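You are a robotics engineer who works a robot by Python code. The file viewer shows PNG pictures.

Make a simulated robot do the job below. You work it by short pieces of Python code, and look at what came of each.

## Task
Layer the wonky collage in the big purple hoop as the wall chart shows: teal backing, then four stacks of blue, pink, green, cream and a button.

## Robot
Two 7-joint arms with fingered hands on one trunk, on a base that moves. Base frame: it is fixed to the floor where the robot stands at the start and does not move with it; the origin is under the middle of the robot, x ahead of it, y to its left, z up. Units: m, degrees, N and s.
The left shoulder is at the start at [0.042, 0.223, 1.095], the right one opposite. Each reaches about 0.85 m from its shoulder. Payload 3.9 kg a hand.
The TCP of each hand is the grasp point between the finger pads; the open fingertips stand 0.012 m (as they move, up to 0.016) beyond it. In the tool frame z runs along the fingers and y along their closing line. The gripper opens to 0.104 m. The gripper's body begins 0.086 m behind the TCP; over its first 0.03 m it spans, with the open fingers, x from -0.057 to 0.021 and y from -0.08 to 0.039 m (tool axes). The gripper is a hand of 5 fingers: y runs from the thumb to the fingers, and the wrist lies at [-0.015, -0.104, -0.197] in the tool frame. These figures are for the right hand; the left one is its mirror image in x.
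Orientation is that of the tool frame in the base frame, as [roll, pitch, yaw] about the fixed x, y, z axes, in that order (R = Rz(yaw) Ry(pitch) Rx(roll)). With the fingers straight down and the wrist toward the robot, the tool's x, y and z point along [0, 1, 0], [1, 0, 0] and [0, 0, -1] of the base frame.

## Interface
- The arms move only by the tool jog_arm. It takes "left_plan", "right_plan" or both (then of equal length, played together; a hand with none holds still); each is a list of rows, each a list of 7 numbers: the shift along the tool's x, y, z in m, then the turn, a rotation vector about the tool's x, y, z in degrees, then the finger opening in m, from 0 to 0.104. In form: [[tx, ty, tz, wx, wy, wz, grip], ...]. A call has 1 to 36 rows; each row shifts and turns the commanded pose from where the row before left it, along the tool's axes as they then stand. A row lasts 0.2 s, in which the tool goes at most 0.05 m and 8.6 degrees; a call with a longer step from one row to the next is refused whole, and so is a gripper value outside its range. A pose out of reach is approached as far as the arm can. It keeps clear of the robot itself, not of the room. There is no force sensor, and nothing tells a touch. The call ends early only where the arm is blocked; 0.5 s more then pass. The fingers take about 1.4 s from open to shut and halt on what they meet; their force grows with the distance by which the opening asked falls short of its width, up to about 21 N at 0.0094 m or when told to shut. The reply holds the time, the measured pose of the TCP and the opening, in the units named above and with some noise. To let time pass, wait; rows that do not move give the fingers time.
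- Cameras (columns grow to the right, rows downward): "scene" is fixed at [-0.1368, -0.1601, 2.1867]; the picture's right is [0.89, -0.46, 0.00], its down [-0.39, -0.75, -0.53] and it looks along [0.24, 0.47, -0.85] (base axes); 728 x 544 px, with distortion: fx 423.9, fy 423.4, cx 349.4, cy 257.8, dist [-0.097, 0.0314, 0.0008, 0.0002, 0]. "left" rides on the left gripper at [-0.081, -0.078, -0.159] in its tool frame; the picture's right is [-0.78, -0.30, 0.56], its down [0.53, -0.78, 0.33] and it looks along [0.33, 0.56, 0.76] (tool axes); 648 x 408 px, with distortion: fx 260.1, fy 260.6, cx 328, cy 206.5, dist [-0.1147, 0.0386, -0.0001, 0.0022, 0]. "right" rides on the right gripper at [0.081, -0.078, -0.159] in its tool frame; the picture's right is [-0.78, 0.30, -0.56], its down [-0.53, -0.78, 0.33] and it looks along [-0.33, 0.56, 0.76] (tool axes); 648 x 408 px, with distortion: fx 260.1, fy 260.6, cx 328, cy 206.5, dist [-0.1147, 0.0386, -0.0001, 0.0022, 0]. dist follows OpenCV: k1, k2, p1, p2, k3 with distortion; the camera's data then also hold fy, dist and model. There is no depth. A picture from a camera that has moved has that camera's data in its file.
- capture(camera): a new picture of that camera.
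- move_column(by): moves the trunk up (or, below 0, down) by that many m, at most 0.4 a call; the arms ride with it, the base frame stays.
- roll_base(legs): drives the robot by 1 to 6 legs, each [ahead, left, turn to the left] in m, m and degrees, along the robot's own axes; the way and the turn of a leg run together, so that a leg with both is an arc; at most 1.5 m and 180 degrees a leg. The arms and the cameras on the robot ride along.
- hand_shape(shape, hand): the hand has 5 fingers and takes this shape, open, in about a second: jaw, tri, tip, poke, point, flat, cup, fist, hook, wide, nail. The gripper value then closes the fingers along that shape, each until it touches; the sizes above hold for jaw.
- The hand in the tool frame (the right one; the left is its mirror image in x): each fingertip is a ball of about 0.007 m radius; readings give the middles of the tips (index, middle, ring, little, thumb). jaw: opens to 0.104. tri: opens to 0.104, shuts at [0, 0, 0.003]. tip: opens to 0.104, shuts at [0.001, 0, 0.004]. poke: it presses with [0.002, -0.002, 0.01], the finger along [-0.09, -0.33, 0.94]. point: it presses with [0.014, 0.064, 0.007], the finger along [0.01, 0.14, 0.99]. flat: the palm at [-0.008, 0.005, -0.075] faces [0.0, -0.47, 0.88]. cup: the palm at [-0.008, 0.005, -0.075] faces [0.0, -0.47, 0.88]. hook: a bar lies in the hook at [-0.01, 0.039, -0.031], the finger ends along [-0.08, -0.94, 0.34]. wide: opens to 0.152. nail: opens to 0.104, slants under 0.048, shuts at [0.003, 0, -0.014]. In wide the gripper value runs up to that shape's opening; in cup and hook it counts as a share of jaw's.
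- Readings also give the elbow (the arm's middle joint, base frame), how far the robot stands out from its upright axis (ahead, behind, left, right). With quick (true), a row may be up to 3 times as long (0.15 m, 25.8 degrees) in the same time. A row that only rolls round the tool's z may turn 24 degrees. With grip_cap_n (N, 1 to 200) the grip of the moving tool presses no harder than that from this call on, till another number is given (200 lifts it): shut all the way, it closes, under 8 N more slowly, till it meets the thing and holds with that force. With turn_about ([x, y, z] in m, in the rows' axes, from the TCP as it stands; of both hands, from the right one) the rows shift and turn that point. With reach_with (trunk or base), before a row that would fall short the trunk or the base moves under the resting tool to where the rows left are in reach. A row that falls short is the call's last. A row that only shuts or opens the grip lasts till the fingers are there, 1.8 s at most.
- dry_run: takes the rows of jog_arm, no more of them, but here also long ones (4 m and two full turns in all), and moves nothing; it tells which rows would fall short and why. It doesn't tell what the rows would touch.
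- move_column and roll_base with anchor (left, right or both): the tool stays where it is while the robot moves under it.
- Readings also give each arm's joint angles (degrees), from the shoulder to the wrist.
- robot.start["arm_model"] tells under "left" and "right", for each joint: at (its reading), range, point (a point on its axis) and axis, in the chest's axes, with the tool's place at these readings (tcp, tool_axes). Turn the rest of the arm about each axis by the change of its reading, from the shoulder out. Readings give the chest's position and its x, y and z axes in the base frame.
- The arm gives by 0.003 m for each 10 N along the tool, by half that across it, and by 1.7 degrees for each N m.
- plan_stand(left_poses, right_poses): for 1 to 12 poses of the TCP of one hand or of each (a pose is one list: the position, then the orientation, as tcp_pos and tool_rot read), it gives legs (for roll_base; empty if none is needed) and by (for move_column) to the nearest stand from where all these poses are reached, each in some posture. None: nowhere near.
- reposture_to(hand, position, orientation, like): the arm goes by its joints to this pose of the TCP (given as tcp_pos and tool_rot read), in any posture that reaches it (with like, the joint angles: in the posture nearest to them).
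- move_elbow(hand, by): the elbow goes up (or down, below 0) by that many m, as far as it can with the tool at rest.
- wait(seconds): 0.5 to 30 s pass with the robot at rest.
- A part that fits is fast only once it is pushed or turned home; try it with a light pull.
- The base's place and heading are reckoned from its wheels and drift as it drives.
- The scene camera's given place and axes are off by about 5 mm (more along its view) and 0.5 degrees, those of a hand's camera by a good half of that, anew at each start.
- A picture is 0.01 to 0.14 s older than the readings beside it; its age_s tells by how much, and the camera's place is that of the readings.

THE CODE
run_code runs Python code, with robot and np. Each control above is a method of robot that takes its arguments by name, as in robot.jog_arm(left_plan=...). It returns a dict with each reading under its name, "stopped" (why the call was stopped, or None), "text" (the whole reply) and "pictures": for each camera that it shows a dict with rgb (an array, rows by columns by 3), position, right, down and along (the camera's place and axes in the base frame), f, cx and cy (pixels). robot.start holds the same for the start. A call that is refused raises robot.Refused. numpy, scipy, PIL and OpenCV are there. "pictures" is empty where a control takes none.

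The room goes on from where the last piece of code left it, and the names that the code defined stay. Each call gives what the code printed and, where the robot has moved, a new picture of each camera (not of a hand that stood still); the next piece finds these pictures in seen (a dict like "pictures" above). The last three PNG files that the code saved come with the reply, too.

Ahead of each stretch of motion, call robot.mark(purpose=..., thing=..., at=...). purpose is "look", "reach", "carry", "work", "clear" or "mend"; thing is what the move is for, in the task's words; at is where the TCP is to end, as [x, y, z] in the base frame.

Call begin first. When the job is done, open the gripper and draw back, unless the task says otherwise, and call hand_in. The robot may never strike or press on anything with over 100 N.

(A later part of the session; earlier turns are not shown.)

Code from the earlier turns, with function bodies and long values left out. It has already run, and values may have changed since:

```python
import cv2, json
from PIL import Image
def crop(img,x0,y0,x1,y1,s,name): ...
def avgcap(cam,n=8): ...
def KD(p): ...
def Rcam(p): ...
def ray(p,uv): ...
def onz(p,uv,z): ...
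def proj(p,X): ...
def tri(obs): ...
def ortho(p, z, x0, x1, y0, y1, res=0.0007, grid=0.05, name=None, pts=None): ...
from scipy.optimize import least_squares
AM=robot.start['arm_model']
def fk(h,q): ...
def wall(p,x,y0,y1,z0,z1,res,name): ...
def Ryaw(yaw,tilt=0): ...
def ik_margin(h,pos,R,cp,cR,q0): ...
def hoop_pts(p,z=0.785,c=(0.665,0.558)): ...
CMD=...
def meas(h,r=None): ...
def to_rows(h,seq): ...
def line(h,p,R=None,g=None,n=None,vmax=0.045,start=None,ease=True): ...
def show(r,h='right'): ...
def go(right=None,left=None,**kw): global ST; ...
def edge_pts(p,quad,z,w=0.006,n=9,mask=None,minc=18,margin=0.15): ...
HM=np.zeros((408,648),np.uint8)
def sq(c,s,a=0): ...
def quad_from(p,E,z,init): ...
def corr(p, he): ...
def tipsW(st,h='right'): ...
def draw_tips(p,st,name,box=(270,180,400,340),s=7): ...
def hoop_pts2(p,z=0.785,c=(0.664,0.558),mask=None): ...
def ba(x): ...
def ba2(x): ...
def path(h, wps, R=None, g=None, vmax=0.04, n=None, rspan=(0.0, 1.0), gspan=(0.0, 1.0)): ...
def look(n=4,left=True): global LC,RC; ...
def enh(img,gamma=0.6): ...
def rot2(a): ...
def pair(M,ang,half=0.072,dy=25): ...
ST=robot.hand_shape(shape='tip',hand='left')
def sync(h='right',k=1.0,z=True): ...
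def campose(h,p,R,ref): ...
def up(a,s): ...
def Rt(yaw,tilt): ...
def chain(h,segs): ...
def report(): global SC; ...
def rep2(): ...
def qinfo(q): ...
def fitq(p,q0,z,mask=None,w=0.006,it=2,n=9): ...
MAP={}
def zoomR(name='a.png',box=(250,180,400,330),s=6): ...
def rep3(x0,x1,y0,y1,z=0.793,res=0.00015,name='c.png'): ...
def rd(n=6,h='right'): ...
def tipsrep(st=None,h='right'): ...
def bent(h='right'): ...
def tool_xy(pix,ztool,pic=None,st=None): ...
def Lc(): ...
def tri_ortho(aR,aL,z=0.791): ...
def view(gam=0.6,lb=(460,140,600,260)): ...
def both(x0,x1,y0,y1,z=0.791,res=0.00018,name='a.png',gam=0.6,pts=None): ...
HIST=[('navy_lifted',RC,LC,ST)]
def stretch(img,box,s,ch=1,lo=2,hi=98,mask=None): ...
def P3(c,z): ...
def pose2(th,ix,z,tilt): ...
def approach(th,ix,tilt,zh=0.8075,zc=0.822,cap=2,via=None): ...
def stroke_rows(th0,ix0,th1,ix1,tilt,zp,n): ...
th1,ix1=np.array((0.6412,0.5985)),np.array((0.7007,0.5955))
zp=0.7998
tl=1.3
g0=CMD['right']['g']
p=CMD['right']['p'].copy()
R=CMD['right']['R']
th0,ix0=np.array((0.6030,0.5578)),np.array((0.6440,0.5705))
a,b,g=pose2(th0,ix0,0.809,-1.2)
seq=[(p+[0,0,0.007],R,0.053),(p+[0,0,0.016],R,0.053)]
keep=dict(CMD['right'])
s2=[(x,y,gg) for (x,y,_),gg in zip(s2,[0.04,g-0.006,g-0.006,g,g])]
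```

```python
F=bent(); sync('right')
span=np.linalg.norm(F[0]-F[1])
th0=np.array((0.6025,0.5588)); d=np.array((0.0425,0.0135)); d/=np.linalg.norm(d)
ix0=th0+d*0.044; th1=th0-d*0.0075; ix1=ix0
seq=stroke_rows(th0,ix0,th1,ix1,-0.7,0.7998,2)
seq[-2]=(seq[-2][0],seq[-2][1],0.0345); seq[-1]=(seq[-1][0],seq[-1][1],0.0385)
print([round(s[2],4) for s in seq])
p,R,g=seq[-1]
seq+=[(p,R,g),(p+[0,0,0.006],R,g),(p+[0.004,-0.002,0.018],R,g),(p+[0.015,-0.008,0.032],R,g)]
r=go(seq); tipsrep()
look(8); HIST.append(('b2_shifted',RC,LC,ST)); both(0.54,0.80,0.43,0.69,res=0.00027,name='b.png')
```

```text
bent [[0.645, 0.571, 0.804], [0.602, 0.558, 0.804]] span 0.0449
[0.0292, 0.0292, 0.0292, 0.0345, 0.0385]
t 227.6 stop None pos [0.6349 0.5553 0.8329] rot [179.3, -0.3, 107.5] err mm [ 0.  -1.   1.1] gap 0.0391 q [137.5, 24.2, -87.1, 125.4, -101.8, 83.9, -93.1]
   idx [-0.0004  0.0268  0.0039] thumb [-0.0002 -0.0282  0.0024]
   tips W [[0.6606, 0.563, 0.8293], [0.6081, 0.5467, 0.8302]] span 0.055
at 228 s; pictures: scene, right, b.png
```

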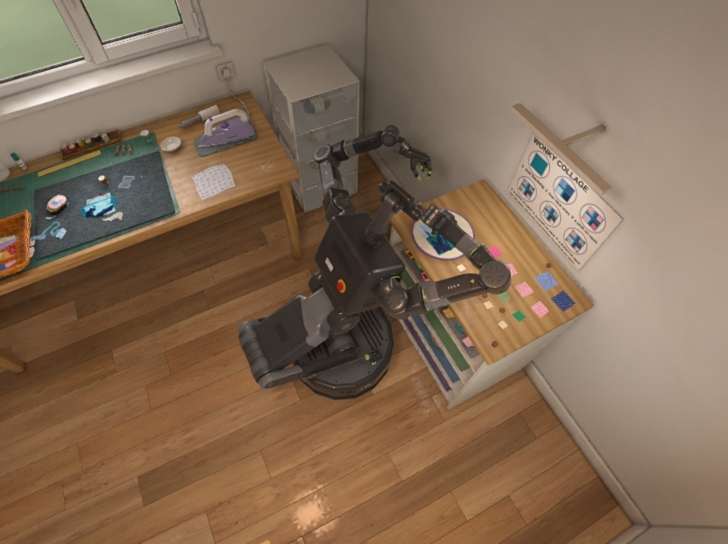

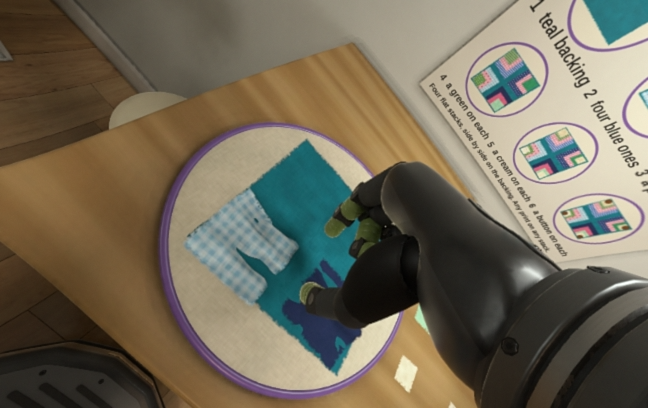

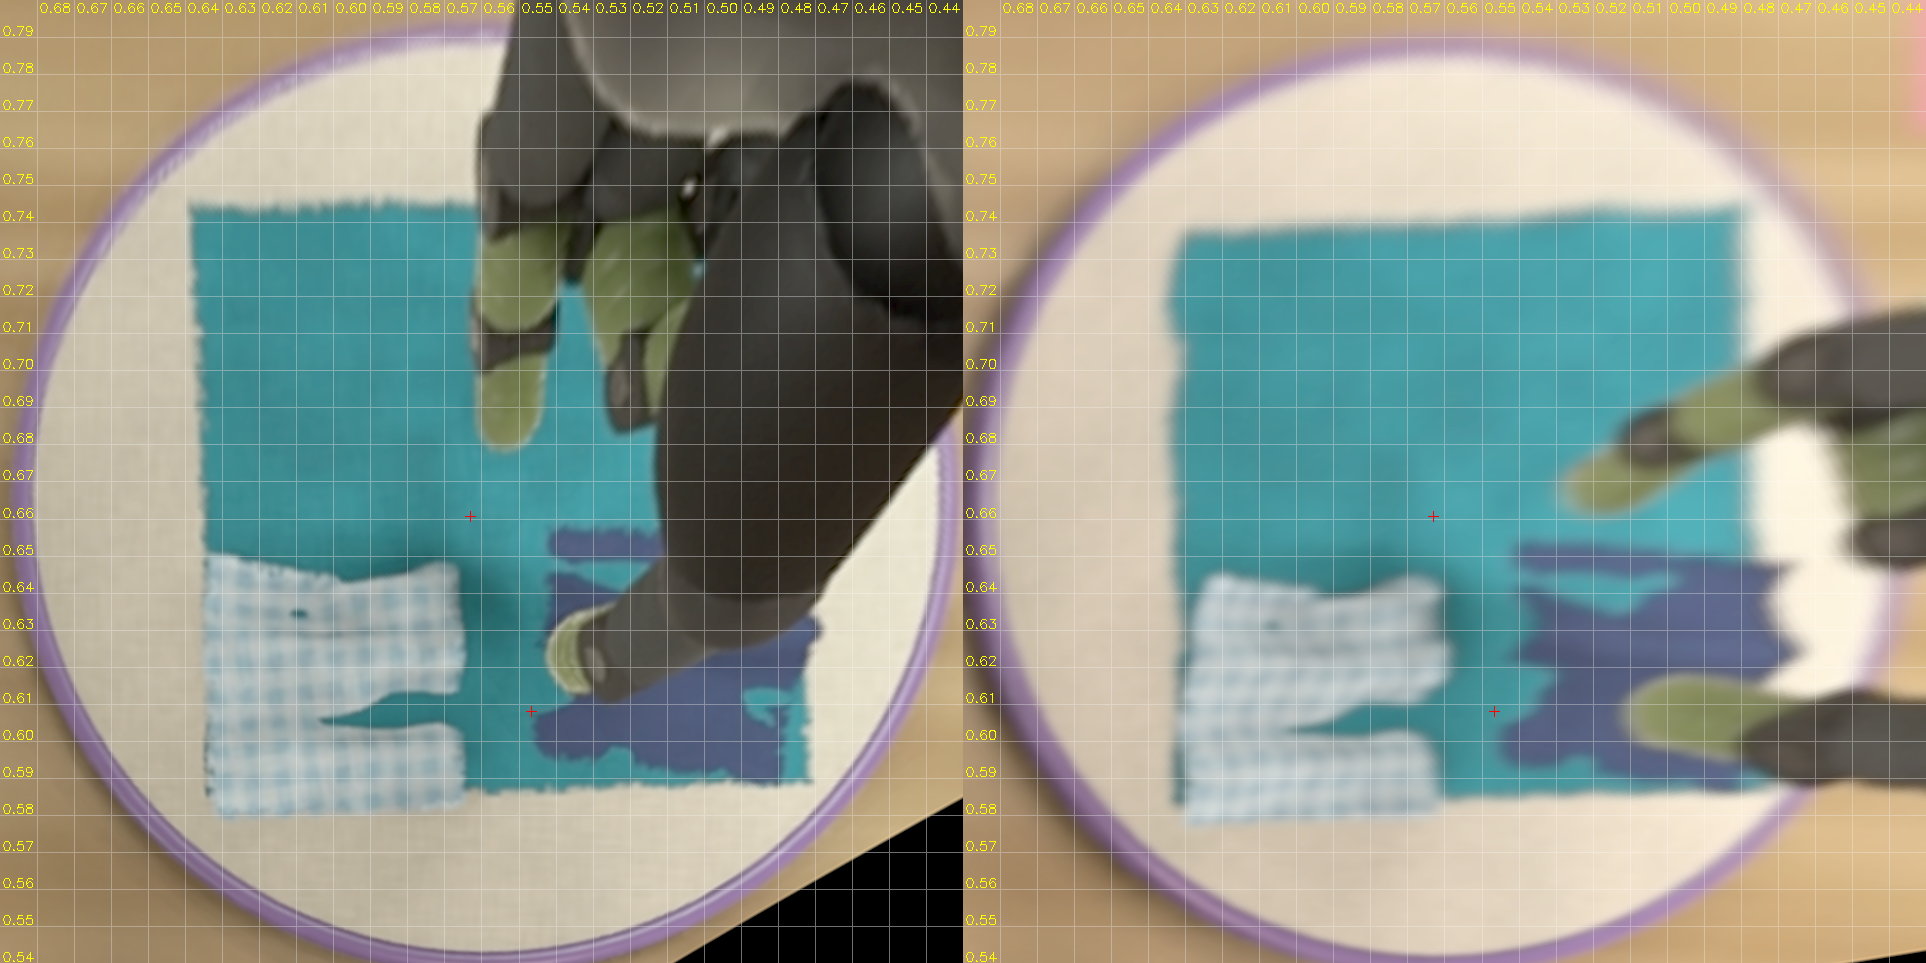

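```python
cp=np.array(ST['chest position']); cR=np.array(ST['chest axes']).T; q0=np.array(ST['right_joint angles'])
print(AM['right']['range'])
T={'b3':([0.9145,0.1877,0.79],88),'b4':([0.9145,0.0893,0.79],94),'p4':([0.8027,0.1046,0.79],96),'g4':([0.713,0.1206,0.79],94.5),'c4':([0.637,0.1203,0.79],95),'c1':([0.64,0.3895,0.79],91),
'bt3':([0.563,0.074,0.79],90),'bt4':([0.958,0.237,0.79],60),
'FL':([0.715,0.6,0.80],91),'FR':([0.715,0.515,0.80],91),'NL':([0.60,0.62,0.80],91),'NR':([0.60,0.49,0.80],91),'NLh':([0.60,0.62,0.85],91)}
for dy in (0,-0.08,-0.15):
    print('dy',dy)
    for k,(p,y) in T.items():
        print('  ',k,ik_margin('right',p,Ryaw(y),cp+[0,dy,0],cR,q0))
```

```text
[[-66.0, 170.0], [-23.0, 147.0], [-147.0, 147.0], [2.0, 144.0], [-164.0, 164.0], [-115.0, 115.0], [-172.0, 172.0]]
dy 0
   b3 (np.float64(0.0), np.float64(19.0), array([ 130.,   49., -105.,   71.,  -94.,   59., -153.]), array([0.52, 0.09, 0.97]))
   b4 (np.float64(0.013), np.float64(0.0), array([ 127.,   55.,  -99.,   63.,  -90.,   58., -172.]), array([0.5 , 0.06, 0.95]))
   p4 (np.float64(0.0), np.float64(4.0), array([ 133.,   73., -100.,   89.,  -91.,   62., -168.]), array([0.41, 0.01, 0.94]))
   g4 (np.float64(0.0), np.float64(13.0), array([ 135.,   87.,  -97.,  111.,  -96.,   68., -159.]), array([ 0.33, -0.01,  0.92]))
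   c4 (np.float64(0.0), np.float64(12.0), array([ 126.,  100.,  -85.,  123.,  -94.,   72., -160.]), array([ 0.26, -0.01,  0.9 ]))
   c1 (np.float64(0.0), np.float64(4.0), array([ 135.,   53.,  -93.,  140., -107.,   87.,  -93.]), array([0.5 , 0.07, 0.98]))
   bt3 (np.float64(0.0), np.float64(4.0), array([ 133.,  115.,  -86.,  127.,  -91.,   78., -168.]), array([0.19, 0.02, 0.86]))
   bt4 (np.float64(0.0), np.float64(42.0), array([ 126.,   32.,  -99.,   59., -111.,   73., -120.]), array([0.58, 0.16, 0.97]))
   FL (np.float64(0.0), np.float64(28.0), array([ 133.,   11.,  -94.,  105., -107.,   87.,  -86.]), array([0.6 , 0.28, 1.02]))
   FR (np.float64(0.0), np.float64(28.0), array([ 133.,   26.,  -94.,  116., -108.,   85.,  -90.]), array([0.58, 0.2 , 1.01]))
   NL (np.float64(0.0), np.float64(25.0), array([142.,   3., -93., 119., -99.,  90., -65.]), array([0.59, 0.32, 1.06]))
   NR (np.float64(0.0), np.float64(6.0), array([ 141.,   29.,  -93.,  138., -100.,   90.,  -72.]), array([0.56, 0.18, 1.05]))
   NLh (np.float64(0.0), np.float64(23.0), array([147.,   5., -89., 115., -92.,  92., -71.]), array([0.57, 0.31, 1.09]))
dy -0.08
   b3 (np.float64(0.0), np.float64(31.0), array([ 125.,   43.,  -95.,   76., -105.,   65., -141.]), array([0.55, 0.03, 0.96]))
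   b4 (np.float64(0.0), np.float64(6.0), array([ 127.,   50.,  -99.,   67.,  -91.,   59., -166.]), array([0.52, 0.  , 0.96]))
   p4 (np.float64(0.0), np.float64(20.0), array([ 137.,   68., -107.,   99.,  -96.,   61., -152.]), array([ 0.43, -0.06,  0.96]))
   g4 (np.float64(0.0), np.float64(24.0), array([ 131.,   80.,  -93.,  120., -102.,   71., -143.]), array([ 0.37, -0.08,  0.93]))
   c4 (np.float64(0.0), np.float64(11.0), array([ 133.,   92.,  -91.,  133.,  -99.,   75., -142.]), array([ 0.31, -0.09,  0.91]))
   c1 (np.float64(0.0), np.float64(10.0), array([ 135.,   35.,  -93.,  134., -107.,   90.,  -81.]), array([0.56, 0.07, 1.01]))
   bt3 (np.float64(0.0), np.float64(4.0), array([ 134.,  110.,  -85.,  140.,  -94.,   80., -150.]), array([ 0.21, -0.07,  0.87]))
   bt4 (np.float64(0.0), np.float64(38.0), array([ 126.,   24., -100.,   59., -111.,   77., -113.]), array([0.6 , 0.12, 0.97]))
   FL (np.float64(0.0), np.float64(20.0), array([ 131.,   -3.,  -91.,   91., -109.,   89.,  -87.]), array([0.61, 0.28, 1.  ]))
   FR (np.float64(0.0), np.float64(28.0), array([ 133.,   11.,  -94.,  105., -107.,   87.,  -86.]), array([0.6 , 0.2 , 1.02]))
   NL (np.float64(0.0), np.float64(13.0), array([141., -10., -92., 103., -98.,  91., -67.]), array([0.58, 0.32, 1.06]))
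   NR (np.float64(0.0), np.float64(17.0), array([142.,  12., -93., 127., -99.,  90., -66.]), array([0.58, 0.19, 1.06]))
   NLh (np.float64(0.0), np.float64(14.0), array([147.,  -9., -89., 100., -93.,  92., -72.]), array([0.56, 0.31, 1.09]))
dy -0.15
   b3 (np.float64(0.0), np.float64(39.0), array([ 125.,   36.,  -96.,   77., -107.,   67., -133.]), array([ 0.57, -0.01,  0.96]))
   b4 (np.float64(0.0), np.float64(19.0), array([ 130.,   46., -104.,   73.,  -94.,   58., -153.]), array([ 0.53, -0.05,  0.97]))
   p4 (np.float64(0.0), np.float64(32.0), array([ 128.,   62.,  -95.,  104., -104.,   67., -140.]), array([ 0.47, -0.11,  0.95]))
   g4 (np.float64(0.0), np.float64(20.0), array([ 131.,   71.,  -94.,  124., -106.,   74., -128.]), array([ 0.42, -0.13,  0.94]))
   c4 (np.float64(0.0), np.float64(5.0), array([ 133.,   81.,  -91.,  139., -103.,   78., -125.]), array([ 0.37, -0.15,  0.93]))
   c1 (np.float64(0.0), np.float64(18.0), array([ 136.,   20.,  -94.,  126., -105.,   90.,  -74.]), array([0.59, 0.08, 1.03]))
   bt3 (np.float64(0.014), np.float64(0.0), array([ 139.,   98.,  -89.,  144.,  -95.,   84., -134.]), array([ 0.28, -0.16,  0.89]))
   bt4 (np.float64(0.0), np.float64(36.0), array([ 126.,   16., -100.,   55., -111.,   79., -108.]), array([0.61, 0.1 , 0.97]))
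   FL (np.float64(0.0), np.float64(7.0), array([ 130.,  -16.,  -91.,   75., -110.,   89.,  -90.]), array([0.59, 0.28, 1.  ]))
   FR (np.float64(0.0), np.float64(22.0), array([ 131.,   -1.,  -92.,   93., -109.,   89.,  -86.]), array([0.61, 0.2 , 1.01]))
   NL (np.float64(0.0), np.float64(1.0), array([141., -22., -92.,  87., -99.,  91., -72.]), array([0.56, 0.31, 1.04]))
   NR (np.float64(0.0), np.float64(23.0), array([142.,  -0., -93., 115., -99.,  90., -65.]), array([0.59, 0.19, 1.06]))
   NLh (np.float64(0.0), np.float64(2.0), array([147., -21., -89.,  84., -93.,  91., -76.]), array([0.55, 0.31, 1.07]))
at 228 s; pictures: none, as the robot has not moved
```

```python
robot.mark(purpose='reach',thing='striped blue square',at=[0.9145,0.1877,0.79])
r=robot.roll_base(legs=[[0,-0.08,0]],anchor='left'); ST=r
print(r['text'])
for h in ('right','left'):
    p,R=meas(h,r); CMD[h]['p']=p; CMD[h]['R']=R
look(6); both(0.54,0.80,0.43,0.69,res=0.00027,name='b.png')
```

```text
time: 229.9
left_tcp_pos: [0.7, 0.789, 0.8842]
left_tool_rot: [163.9, 25.7, 56.5]
left_finger_gap: 0.0195
left_shape: tip
left_fingertips: [[-0.0006, 0.017, 0.0035], [0.0079, -0.0041, -0.0468], [0.0247, -0.0069, -0.0553], [0.0364, -0.0077, -0.0625], [-0.0001, -0.0172, 0.0033]]
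left_joint angles: [80.3, 82.3, -31.8, 103.2, 121.2, -66.5, -0.6]
left_elbow: [0.3519, 1.0121, 0.8889]
right_tcp_pos: [0.6351, 0.4774, 0.8318]
right_tool_rot: [179.3, -0.3, 107.5]
right_finger_gap: 0.0387
right_shape: tip
right_fingertips: [[-0.0004, 0.0268, 0.0039], [-0.0094, -0.0043, -0.0465], [-0.0255, -0.0084, -0.0563], [-0.0358, -0.0079, -0.0606], [-0.0002, -0.0282, 0.0024]]
right_joint angles: [137.4, 24.1, -87.1, 125.4, -101.8, 83.9, -93.1]
right_elbow: [0.5772, 0.1249, 1.0359]
trunk travel left (down, up): [-0.056, 0.335]
robot x, y, heading: [0.1761, 0.4638, -0.3]
stands out: [0.574, 0.456, 0.613, 0.395]
chest position: [0.2634, 0.4679, 0.9196]
chest axes: [[0.922, 0.0, -0.3873], [-0.0009, 1.0, -0.0021], [0.3873, 0.0023, 0.922]]
at 230 s; pictures: scene, right, b.png
```

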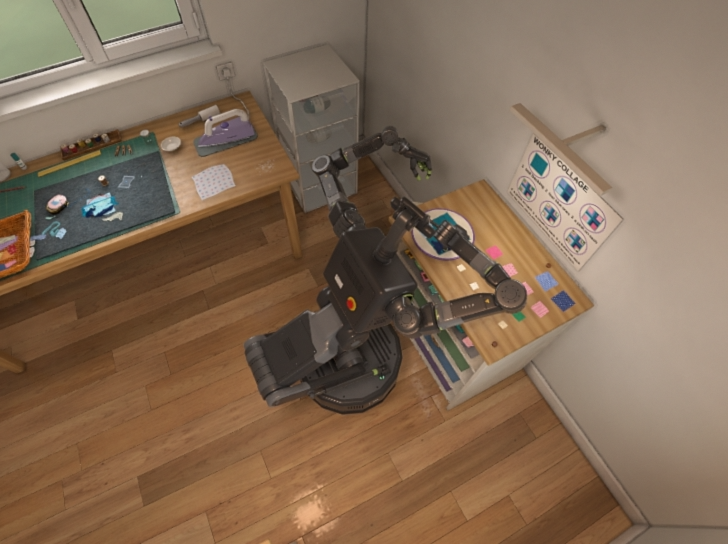

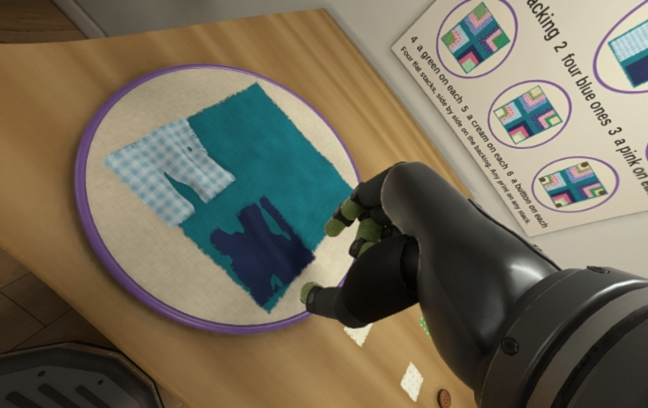

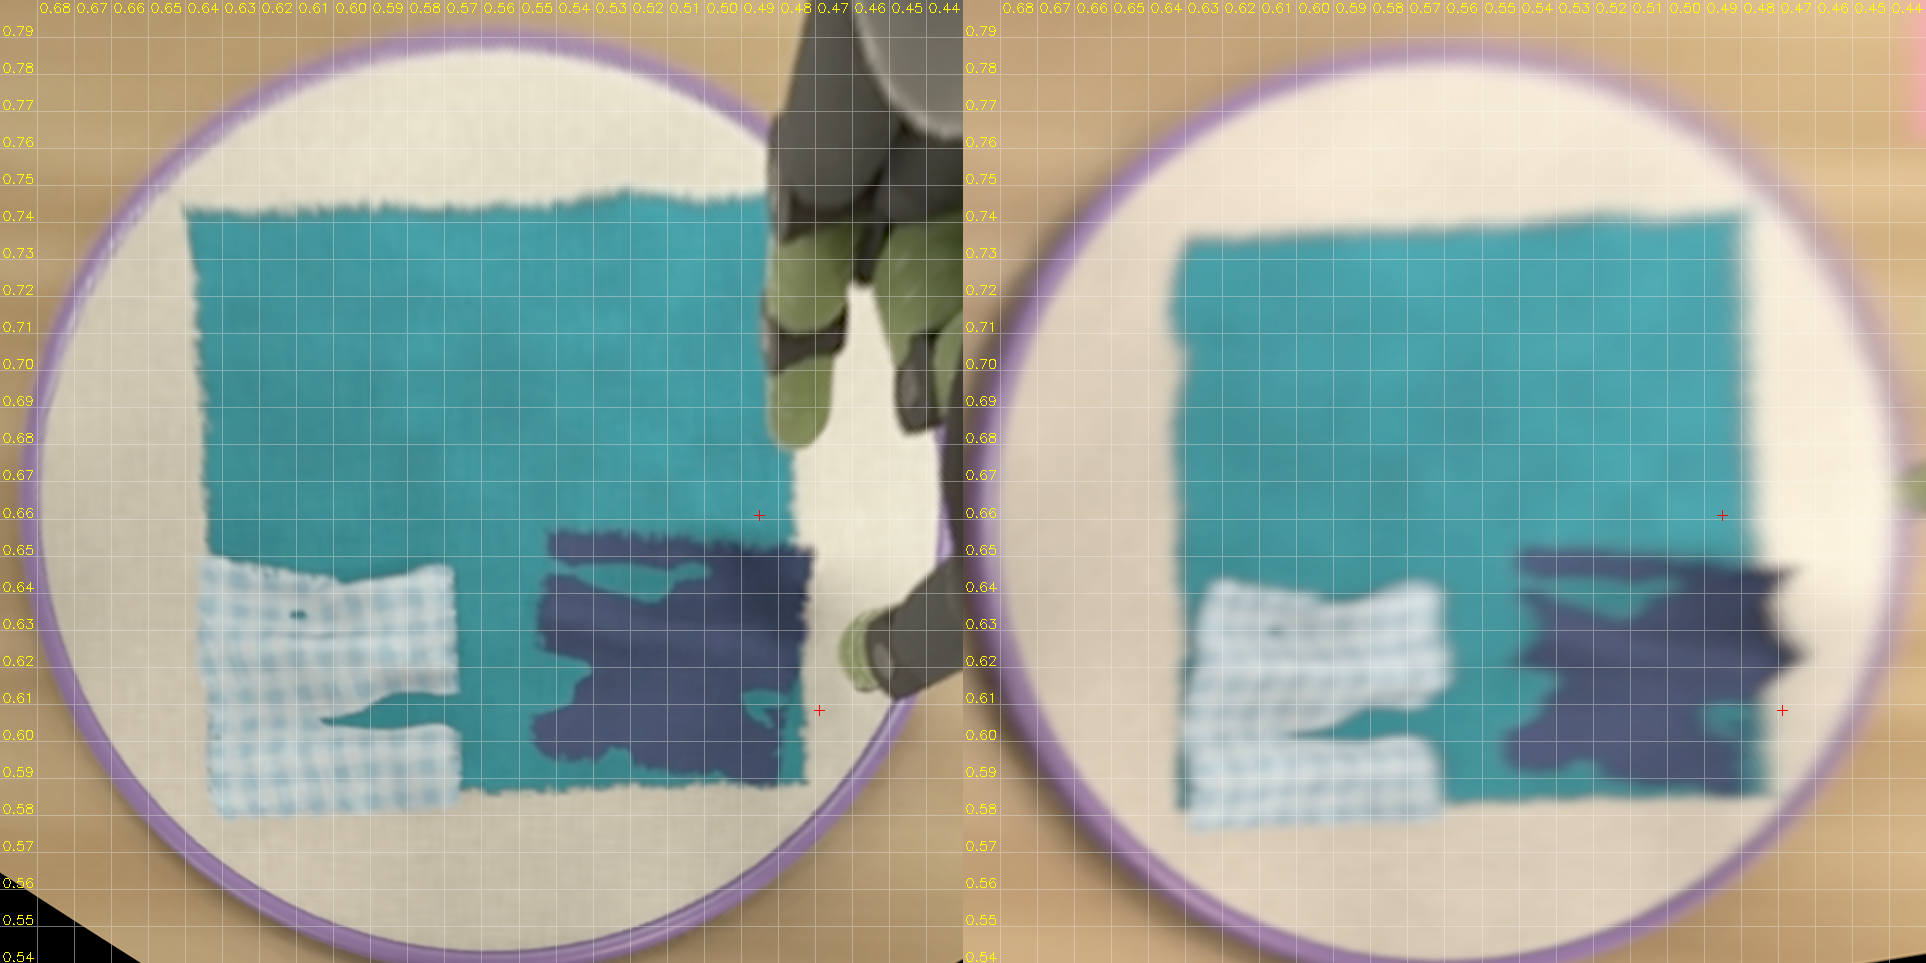

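```python
SIZE={'b':0.068,'p':0.052,'g':0.037,'c':0.027}
def goto_piece(name,off,gap,yaw=None,zh=0.812,via=None,tilt=0.5,zt=0.845):
    c,ang,_=qinfo(MAP[name]); yaw=ang+90 if yaw is None else yaw
    u=np.array([np.cos(np.radians(yaw-90)),np.sin(np.radians(yaw-90))])
    t=np.r_[c+u*off,zh]; p0=CMD['right']['p']; d=t[:2]-p0[:2]; L=np.linalg.norm(d)
    wps=via or [np.r_[p0[:2]+d*min(0.3,0.05/L),zt],np.r_[t[:2]-d*min(0.3,0.05/L),zt-0.008]]
    seq=path('right',wps+[t],R=Rt(yaw,tilt),g=gap,vmax=0.048,rspan=(0,0.85)); n=len(seq)
    g0=CMD['right']['g']
    seq=[(a,b,(gap if (g0<=gap-0.003 or i>=n-3) else max(0.0,gap-0.008))) for i,(a,b,_) in enumerate(seq)]
    dr=robot.dry_run(right_plan=to_rows('right',seq))
    if 'every row is in reach' not in dr['text']: print(dr['text']); return None
    robot.mark(purpose='reach',thing=NAMES[name],at=[float(t[0]),float(t[1]),0.79])
    r=go(seq,grip_cap_n=8); tipsrep(); return r
NAMES={'b3':'striped blue square','b4':'dotted blue square'}
for k in '1234': NAMES['p'+k]='pink square'; NAMES['g'+k]='green square'; NAMES['c'+k]='cream square'
def fit_rigid(pic,q0,size,z,w=0.005):
    q=np.array(q0); c,ang,_=qinfo(q)
    for it in range(3):
        E=edge_pts(pic,sq(c,size,ang),z,w=w if it==0 else 0.0035,mask=HM,n=11)
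        if len(E)<6: return None
        W=onz(pic,E[:,1:],z)[:,:2]; k=E[:,0].astype(int)
        def f(v):
            Q=sq(v[:2],v[3],v[2]); a=Q[k]; t=Q[(k+1)%4]-a; t/=np.linalg.norm(t,axis=1,keepdims=True); d=W-a
            return np.r_[(d[:,0]*t[:,1]-d[:,1]*t[:,0])*1000,(v[3]-size)*1500,(v[:2]-c)*20]
        s=least_squares(f,[*c,ang,size],loss='soft_l1',f_scale=0.4,x_scale=[1e-3,1e-3,1,1e-3]); c=s.x[:2]; ang=s.x[2]
    print('   fit',np.round(c,4),round(ang,1),'size',round(s.x[3],4),'edges',np.bincount(k,minlength=4),'rms',round(float(np.std(s.fun[:-3])),2))
    return c,ang,s.x[3]
def measure_piece(name,img='a.png'):
    look(5); size=SIZE[name[0]]
    out=fit_rigid(RC,MAP[name],size,0.7805); c,ang,sz=out
    P=np.r_[tipsW(ST)[[0,4]][:,:2],sq(c,sz,ang)]; m=size/2+0.018
    Image.fromarray(enh(ortho(RC,0.7805,c[0]-m,c[0]+m,c[1]-m,c[1]+m,res=2*m/700,grid=0.01,pts=P),0.7)).save(img)
    return c,ang
r=goto_piece('b3',0.0068,0.0233)
c,ang=measure_piece('b3')
```

```text
t 232.8 stop None pos [0.9143 0.1836 0.8113] rot [-179.4, -0.1, 88.0] err mm [-0.2 -3.8 -0.7] gap 0.0225 q [125.3, 43.2, -91.9, 74.4, -103.4, 68.6, -144.1]
   idx [0.0001 0.018  0.0038] thumb [-0.0003 -0.02    0.0033]
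   tips W [[0.9323, 0.1831, 0.8073], [0.8943, 0.184, 0.8082]] span 0.038
   fit [0.9058 0.1843] -4.1 size 0.0666 edges [ 6  0  6 11] rms 0.32
at 233 s; pictures: scene, right, a.png
```

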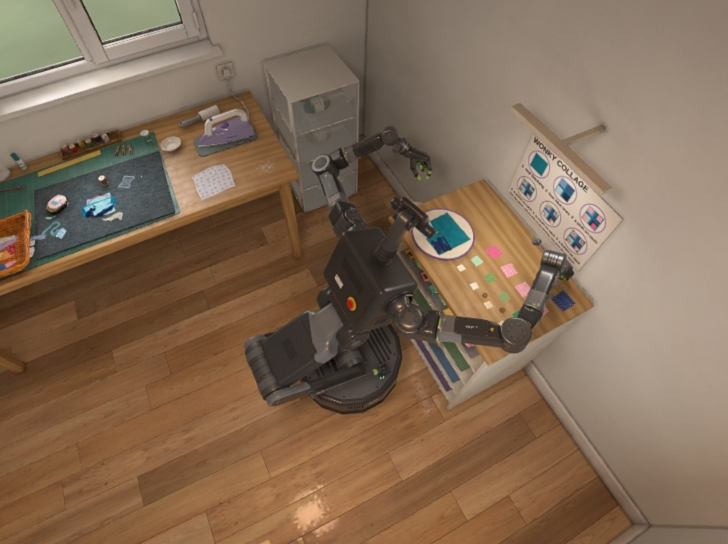

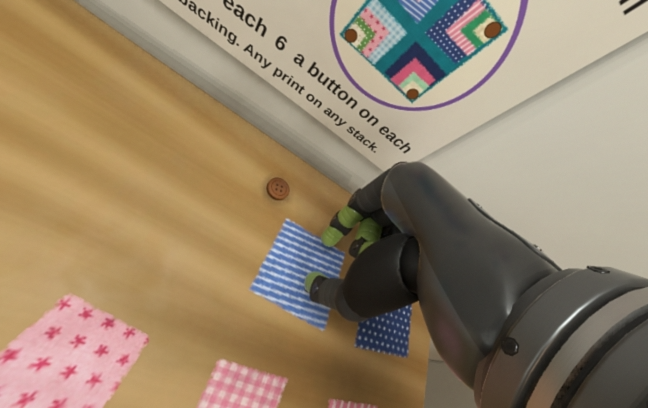

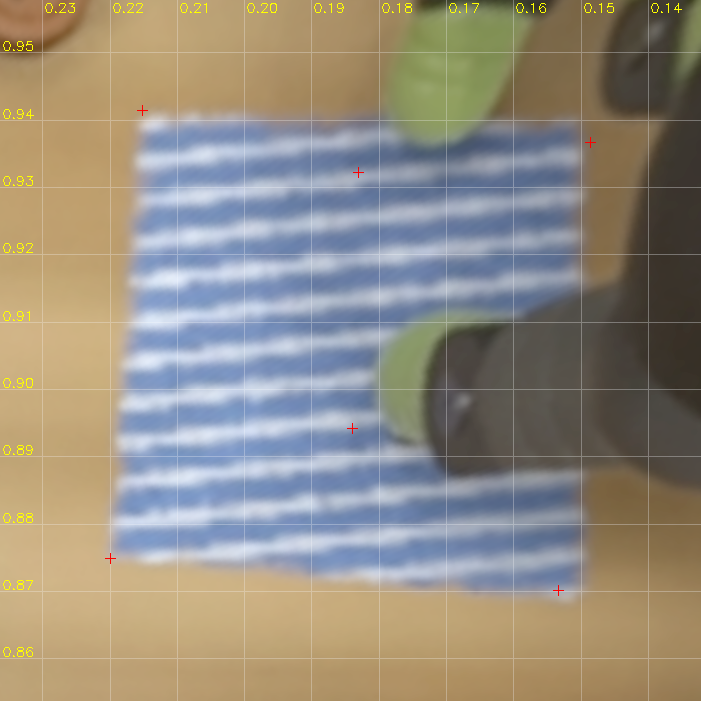

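```python
def pinch(c,yaw,zp=0.7885,tilt=0.5,hold=2):
    sync('right'); R=Rt(yaw,tilt); g=CMD['right']['g']
    seq=chain('right',[lambda: line('right',[c[0],c[1],0.797],R,g,n=2,ease=False),lambda: line('right',[c[0],c[1],zp],R,g,n=2,ease=False)])
    p=seq[-1][0]; seq+=[(p,R,g),(p,R,0.0)]+[(p,R,0.0)]*hold
    r=go(seq,grip_cap_n=8); tipsrep(); return r
def toolview(z=0.7805,m=0.05,name='a.png',gam=0.7):
    p,R=meas('right',ST); P=tipsW(ST)[[0,4]][:,:2]
    a=ortho(RC,z,p[0]-m,p[0]+m,p[1]-m,p[1]+m,res=2*m/800,grid=0.01,pts=P)
    uv=proj(LC,p[None])[0].astype(int); k=30; x0=max(0,uv[0]-k); y0=max(0,uv[1]-k)
    b=cv2.resize(LC['rgb'][y0:y0+2*k,x0:x0+2*k],(a.shape[0],a.shape[0]),interpolation=cv2.INTER_CUBIC)
    Image.fromarray(enh(np.hstack([a,b]),gam)).save(name)
r=pinch((0.9127,0.1835),87.5)
look(2); bent(); look(4); toolview()
```

```text
t 235.0 stop None pos [0.9136 0.1849 0.7929] rot [-180.0, -0.2, 87.5] err mm [0.9 1.4 4.4] gap 0.0 q [123.5, 44.0, -92.5, 76.1, -105.3, 66.7, -141.8]
   idx [0.0009 0.0087 0.0058] thumb [-0.0003 -0.0067  0.004 ]
   tips W [[0.9223, 0.1854, 0.7871], [0.9069, 0.1849, 0.7889]] span 0.0156
   bent [[0.918, 0.186, 0.784], [0.905, 0.186, 0.786]] span 0.0132
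at 236 s; pictures: scene, right, a.png
```

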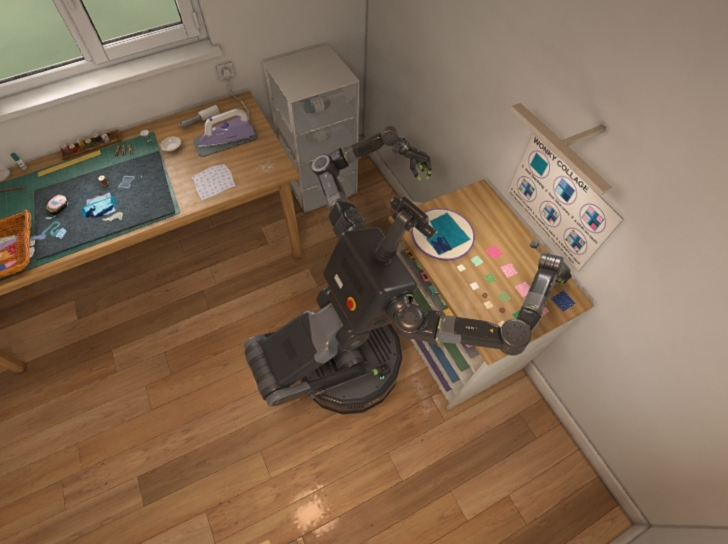

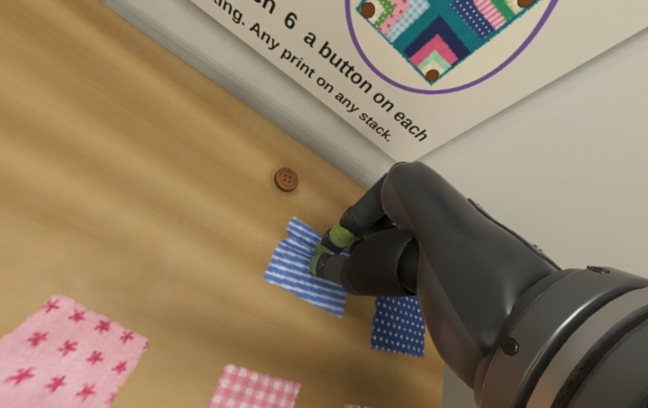

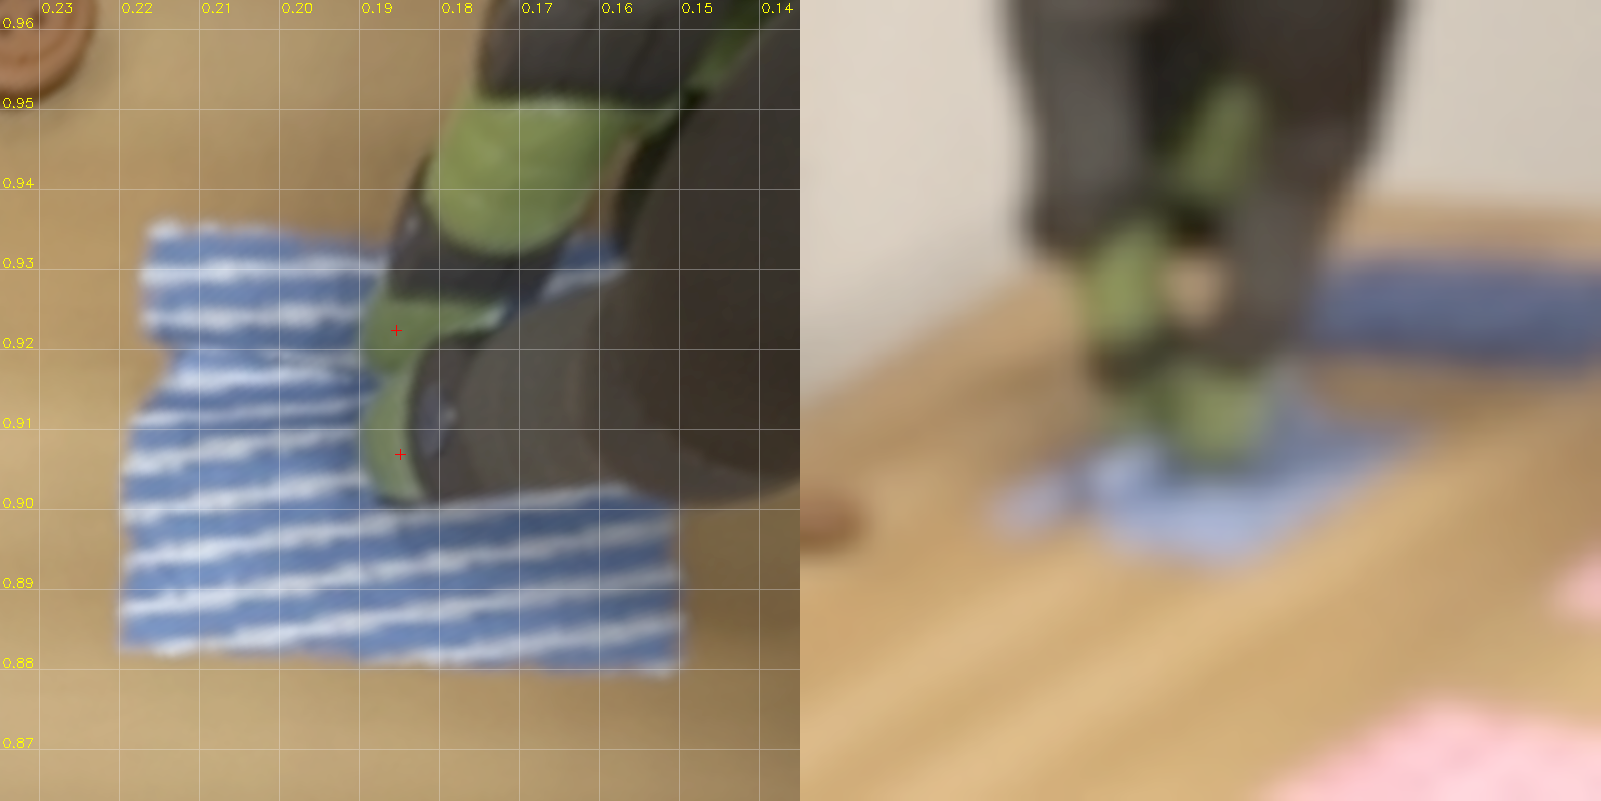

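```python
HIST.append(('b3_pinched',RC,LC,ST))
robot.mark(purpose='carry',thing='striped blue square',at=[0.72,0.60,0.80])
p=CMD['right']['p'].copy(); R=CMD['right']['R']
r=go(line('right',[p[0]-0.005,p[1]+0.005,0.835],R,0.0,n=6)); tipsrep()
look(4); toolview(z=0.815)
```

```text
t 237.3 stop None pos [0.9069 0.1899 0.8371] rot [-179.4, 0.0, 87.6] err mm [-0.8  1.4  2.1] gap 0.0 q [127.4, 42.8, -90.7, 74.9, -103.0, 71.9, -143.4]
   idx [0.0011 0.0051 0.004 ] thumb [-0.0034 -0.0056  0.0033]
   tips W [[0.912, 0.1908, 0.833], [0.9011, 0.1867, 0.8339]] span 0.0116
at 237 s; pictures: scene, right, a.png
```

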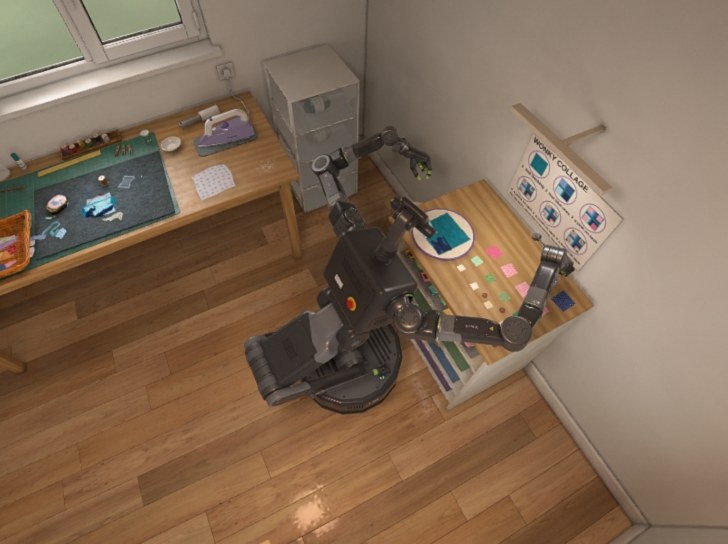

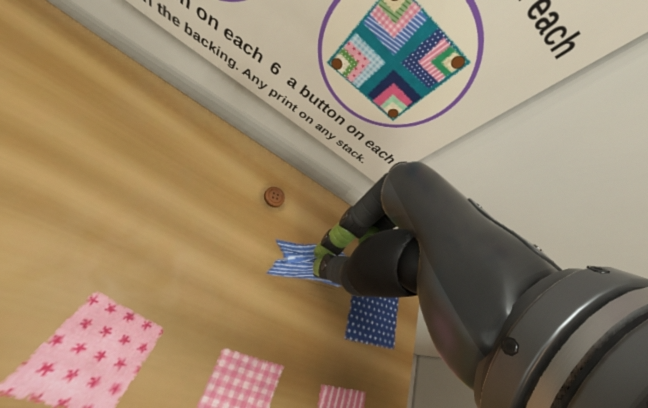

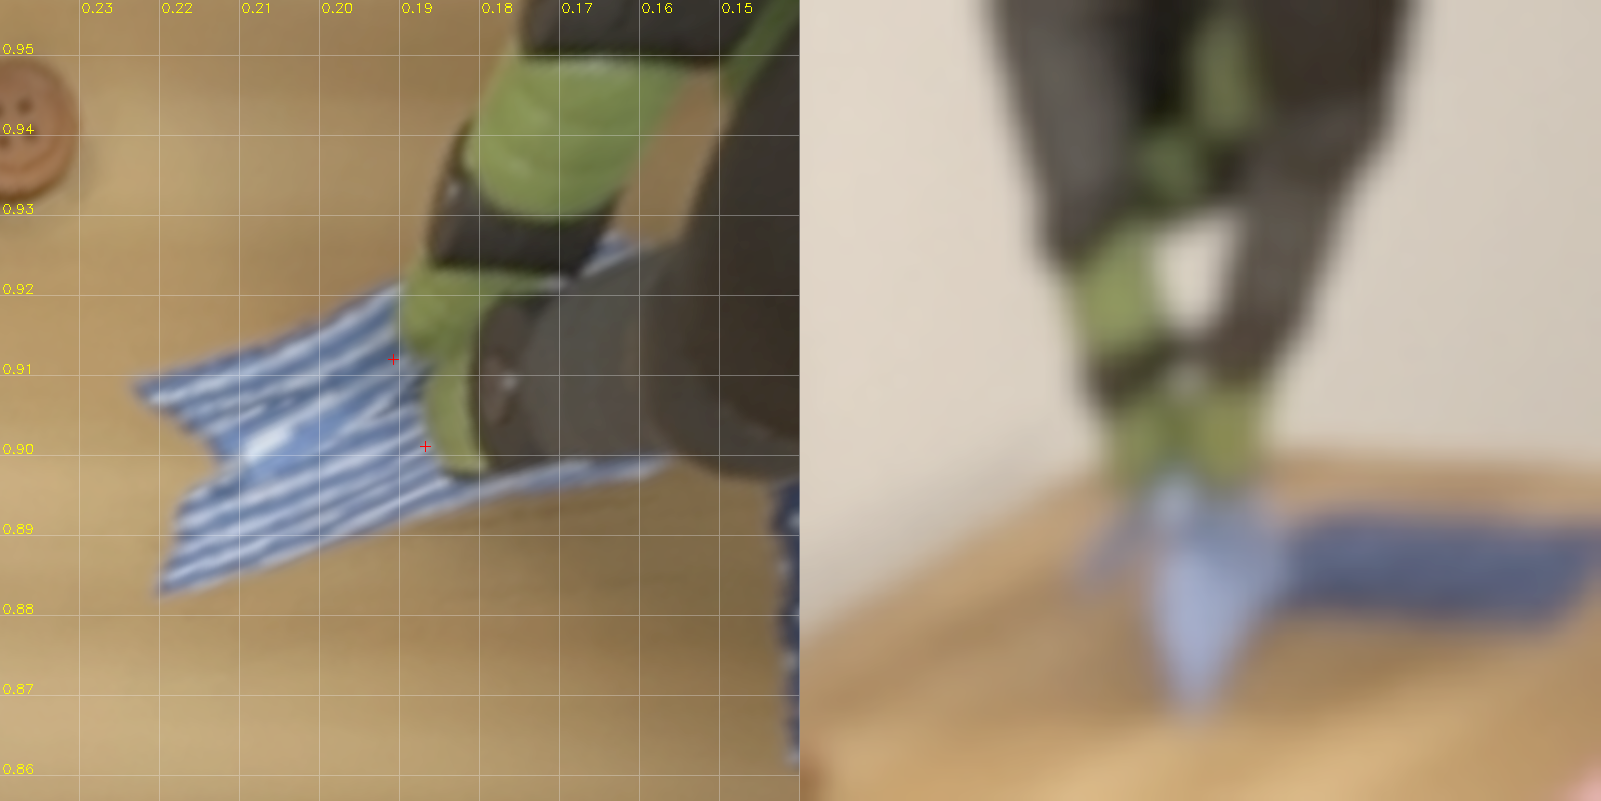

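```python
def carry(t,yaw,tilt=0.5,zt=0.856,vmax=0.042,cap=None):
    sync('right'); p0=CMD['right']['p']; t=np.array(t,float); d=t[:2]-p0[:2]; L=np.linalg.norm(d)
    wps=[np.r_[p0[:2]+d*min(0.3,0.06/L),zt],np.r_[t[:2]-d*min(0.3,0.06/L),zt-0.002],t]
    seq=path('right',wps,R=Rt(yaw,tilt),g=0.0,vmax=vmax,rspan=(0,0.85))
    dr=robot.dry_run(right_plan=to_rows('right',seq))
    if 'every row is in reach' not in dr['text']: print(dr['text']); return None
    r=go(seq,**({'grip_cap_n':cap} if cap else {})); tipsrep(); return r
def view2(gam=0.6,k=45,name='a.png'):
    p,R=meas('right',ST); uv=proj(LC,(p-[0,0,0.015])[None])[0].astype(int); x0=max(0,uv[0]-k); y0=max(0,uv[1]-k)
    a=up(enh(RC['rgb'],gam)[190:340,235:385],6); b=cv2.resize(enh(LC['rgb'],gam)[y0:y0+2*k,x0:x0+2*k],(900,900),interpolation=cv2.INTER_CUBIC)
    Image.fromarray(np.hstack([a,b])).save(name)
r=carry([0.711,0.596,0.838],88)
look(6); view2(); both(0.655,0.765,0.53,0.66,res=0.00015,name='b.png')
```

```text
t 241.0 stop None pos [0.7101 0.5977 0.8362] rot [-179.5, 0.2, 88.0] err mm [-0.9  1.7 -1.8] gap 0.0 q [135.0, -3.2, -90.3, 89.0, -103.9, 91.5, -86.2]
   idx [0.0011 0.0051 0.004 ] thumb [-0.0034 -0.0056  0.0033]
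   tips W [[0.7152, 0.5986, 0.8322], [0.7044, 0.5945, 0.833]] span 0.0116
at 242 s; pictures: scene, right, a.png, b.png
```

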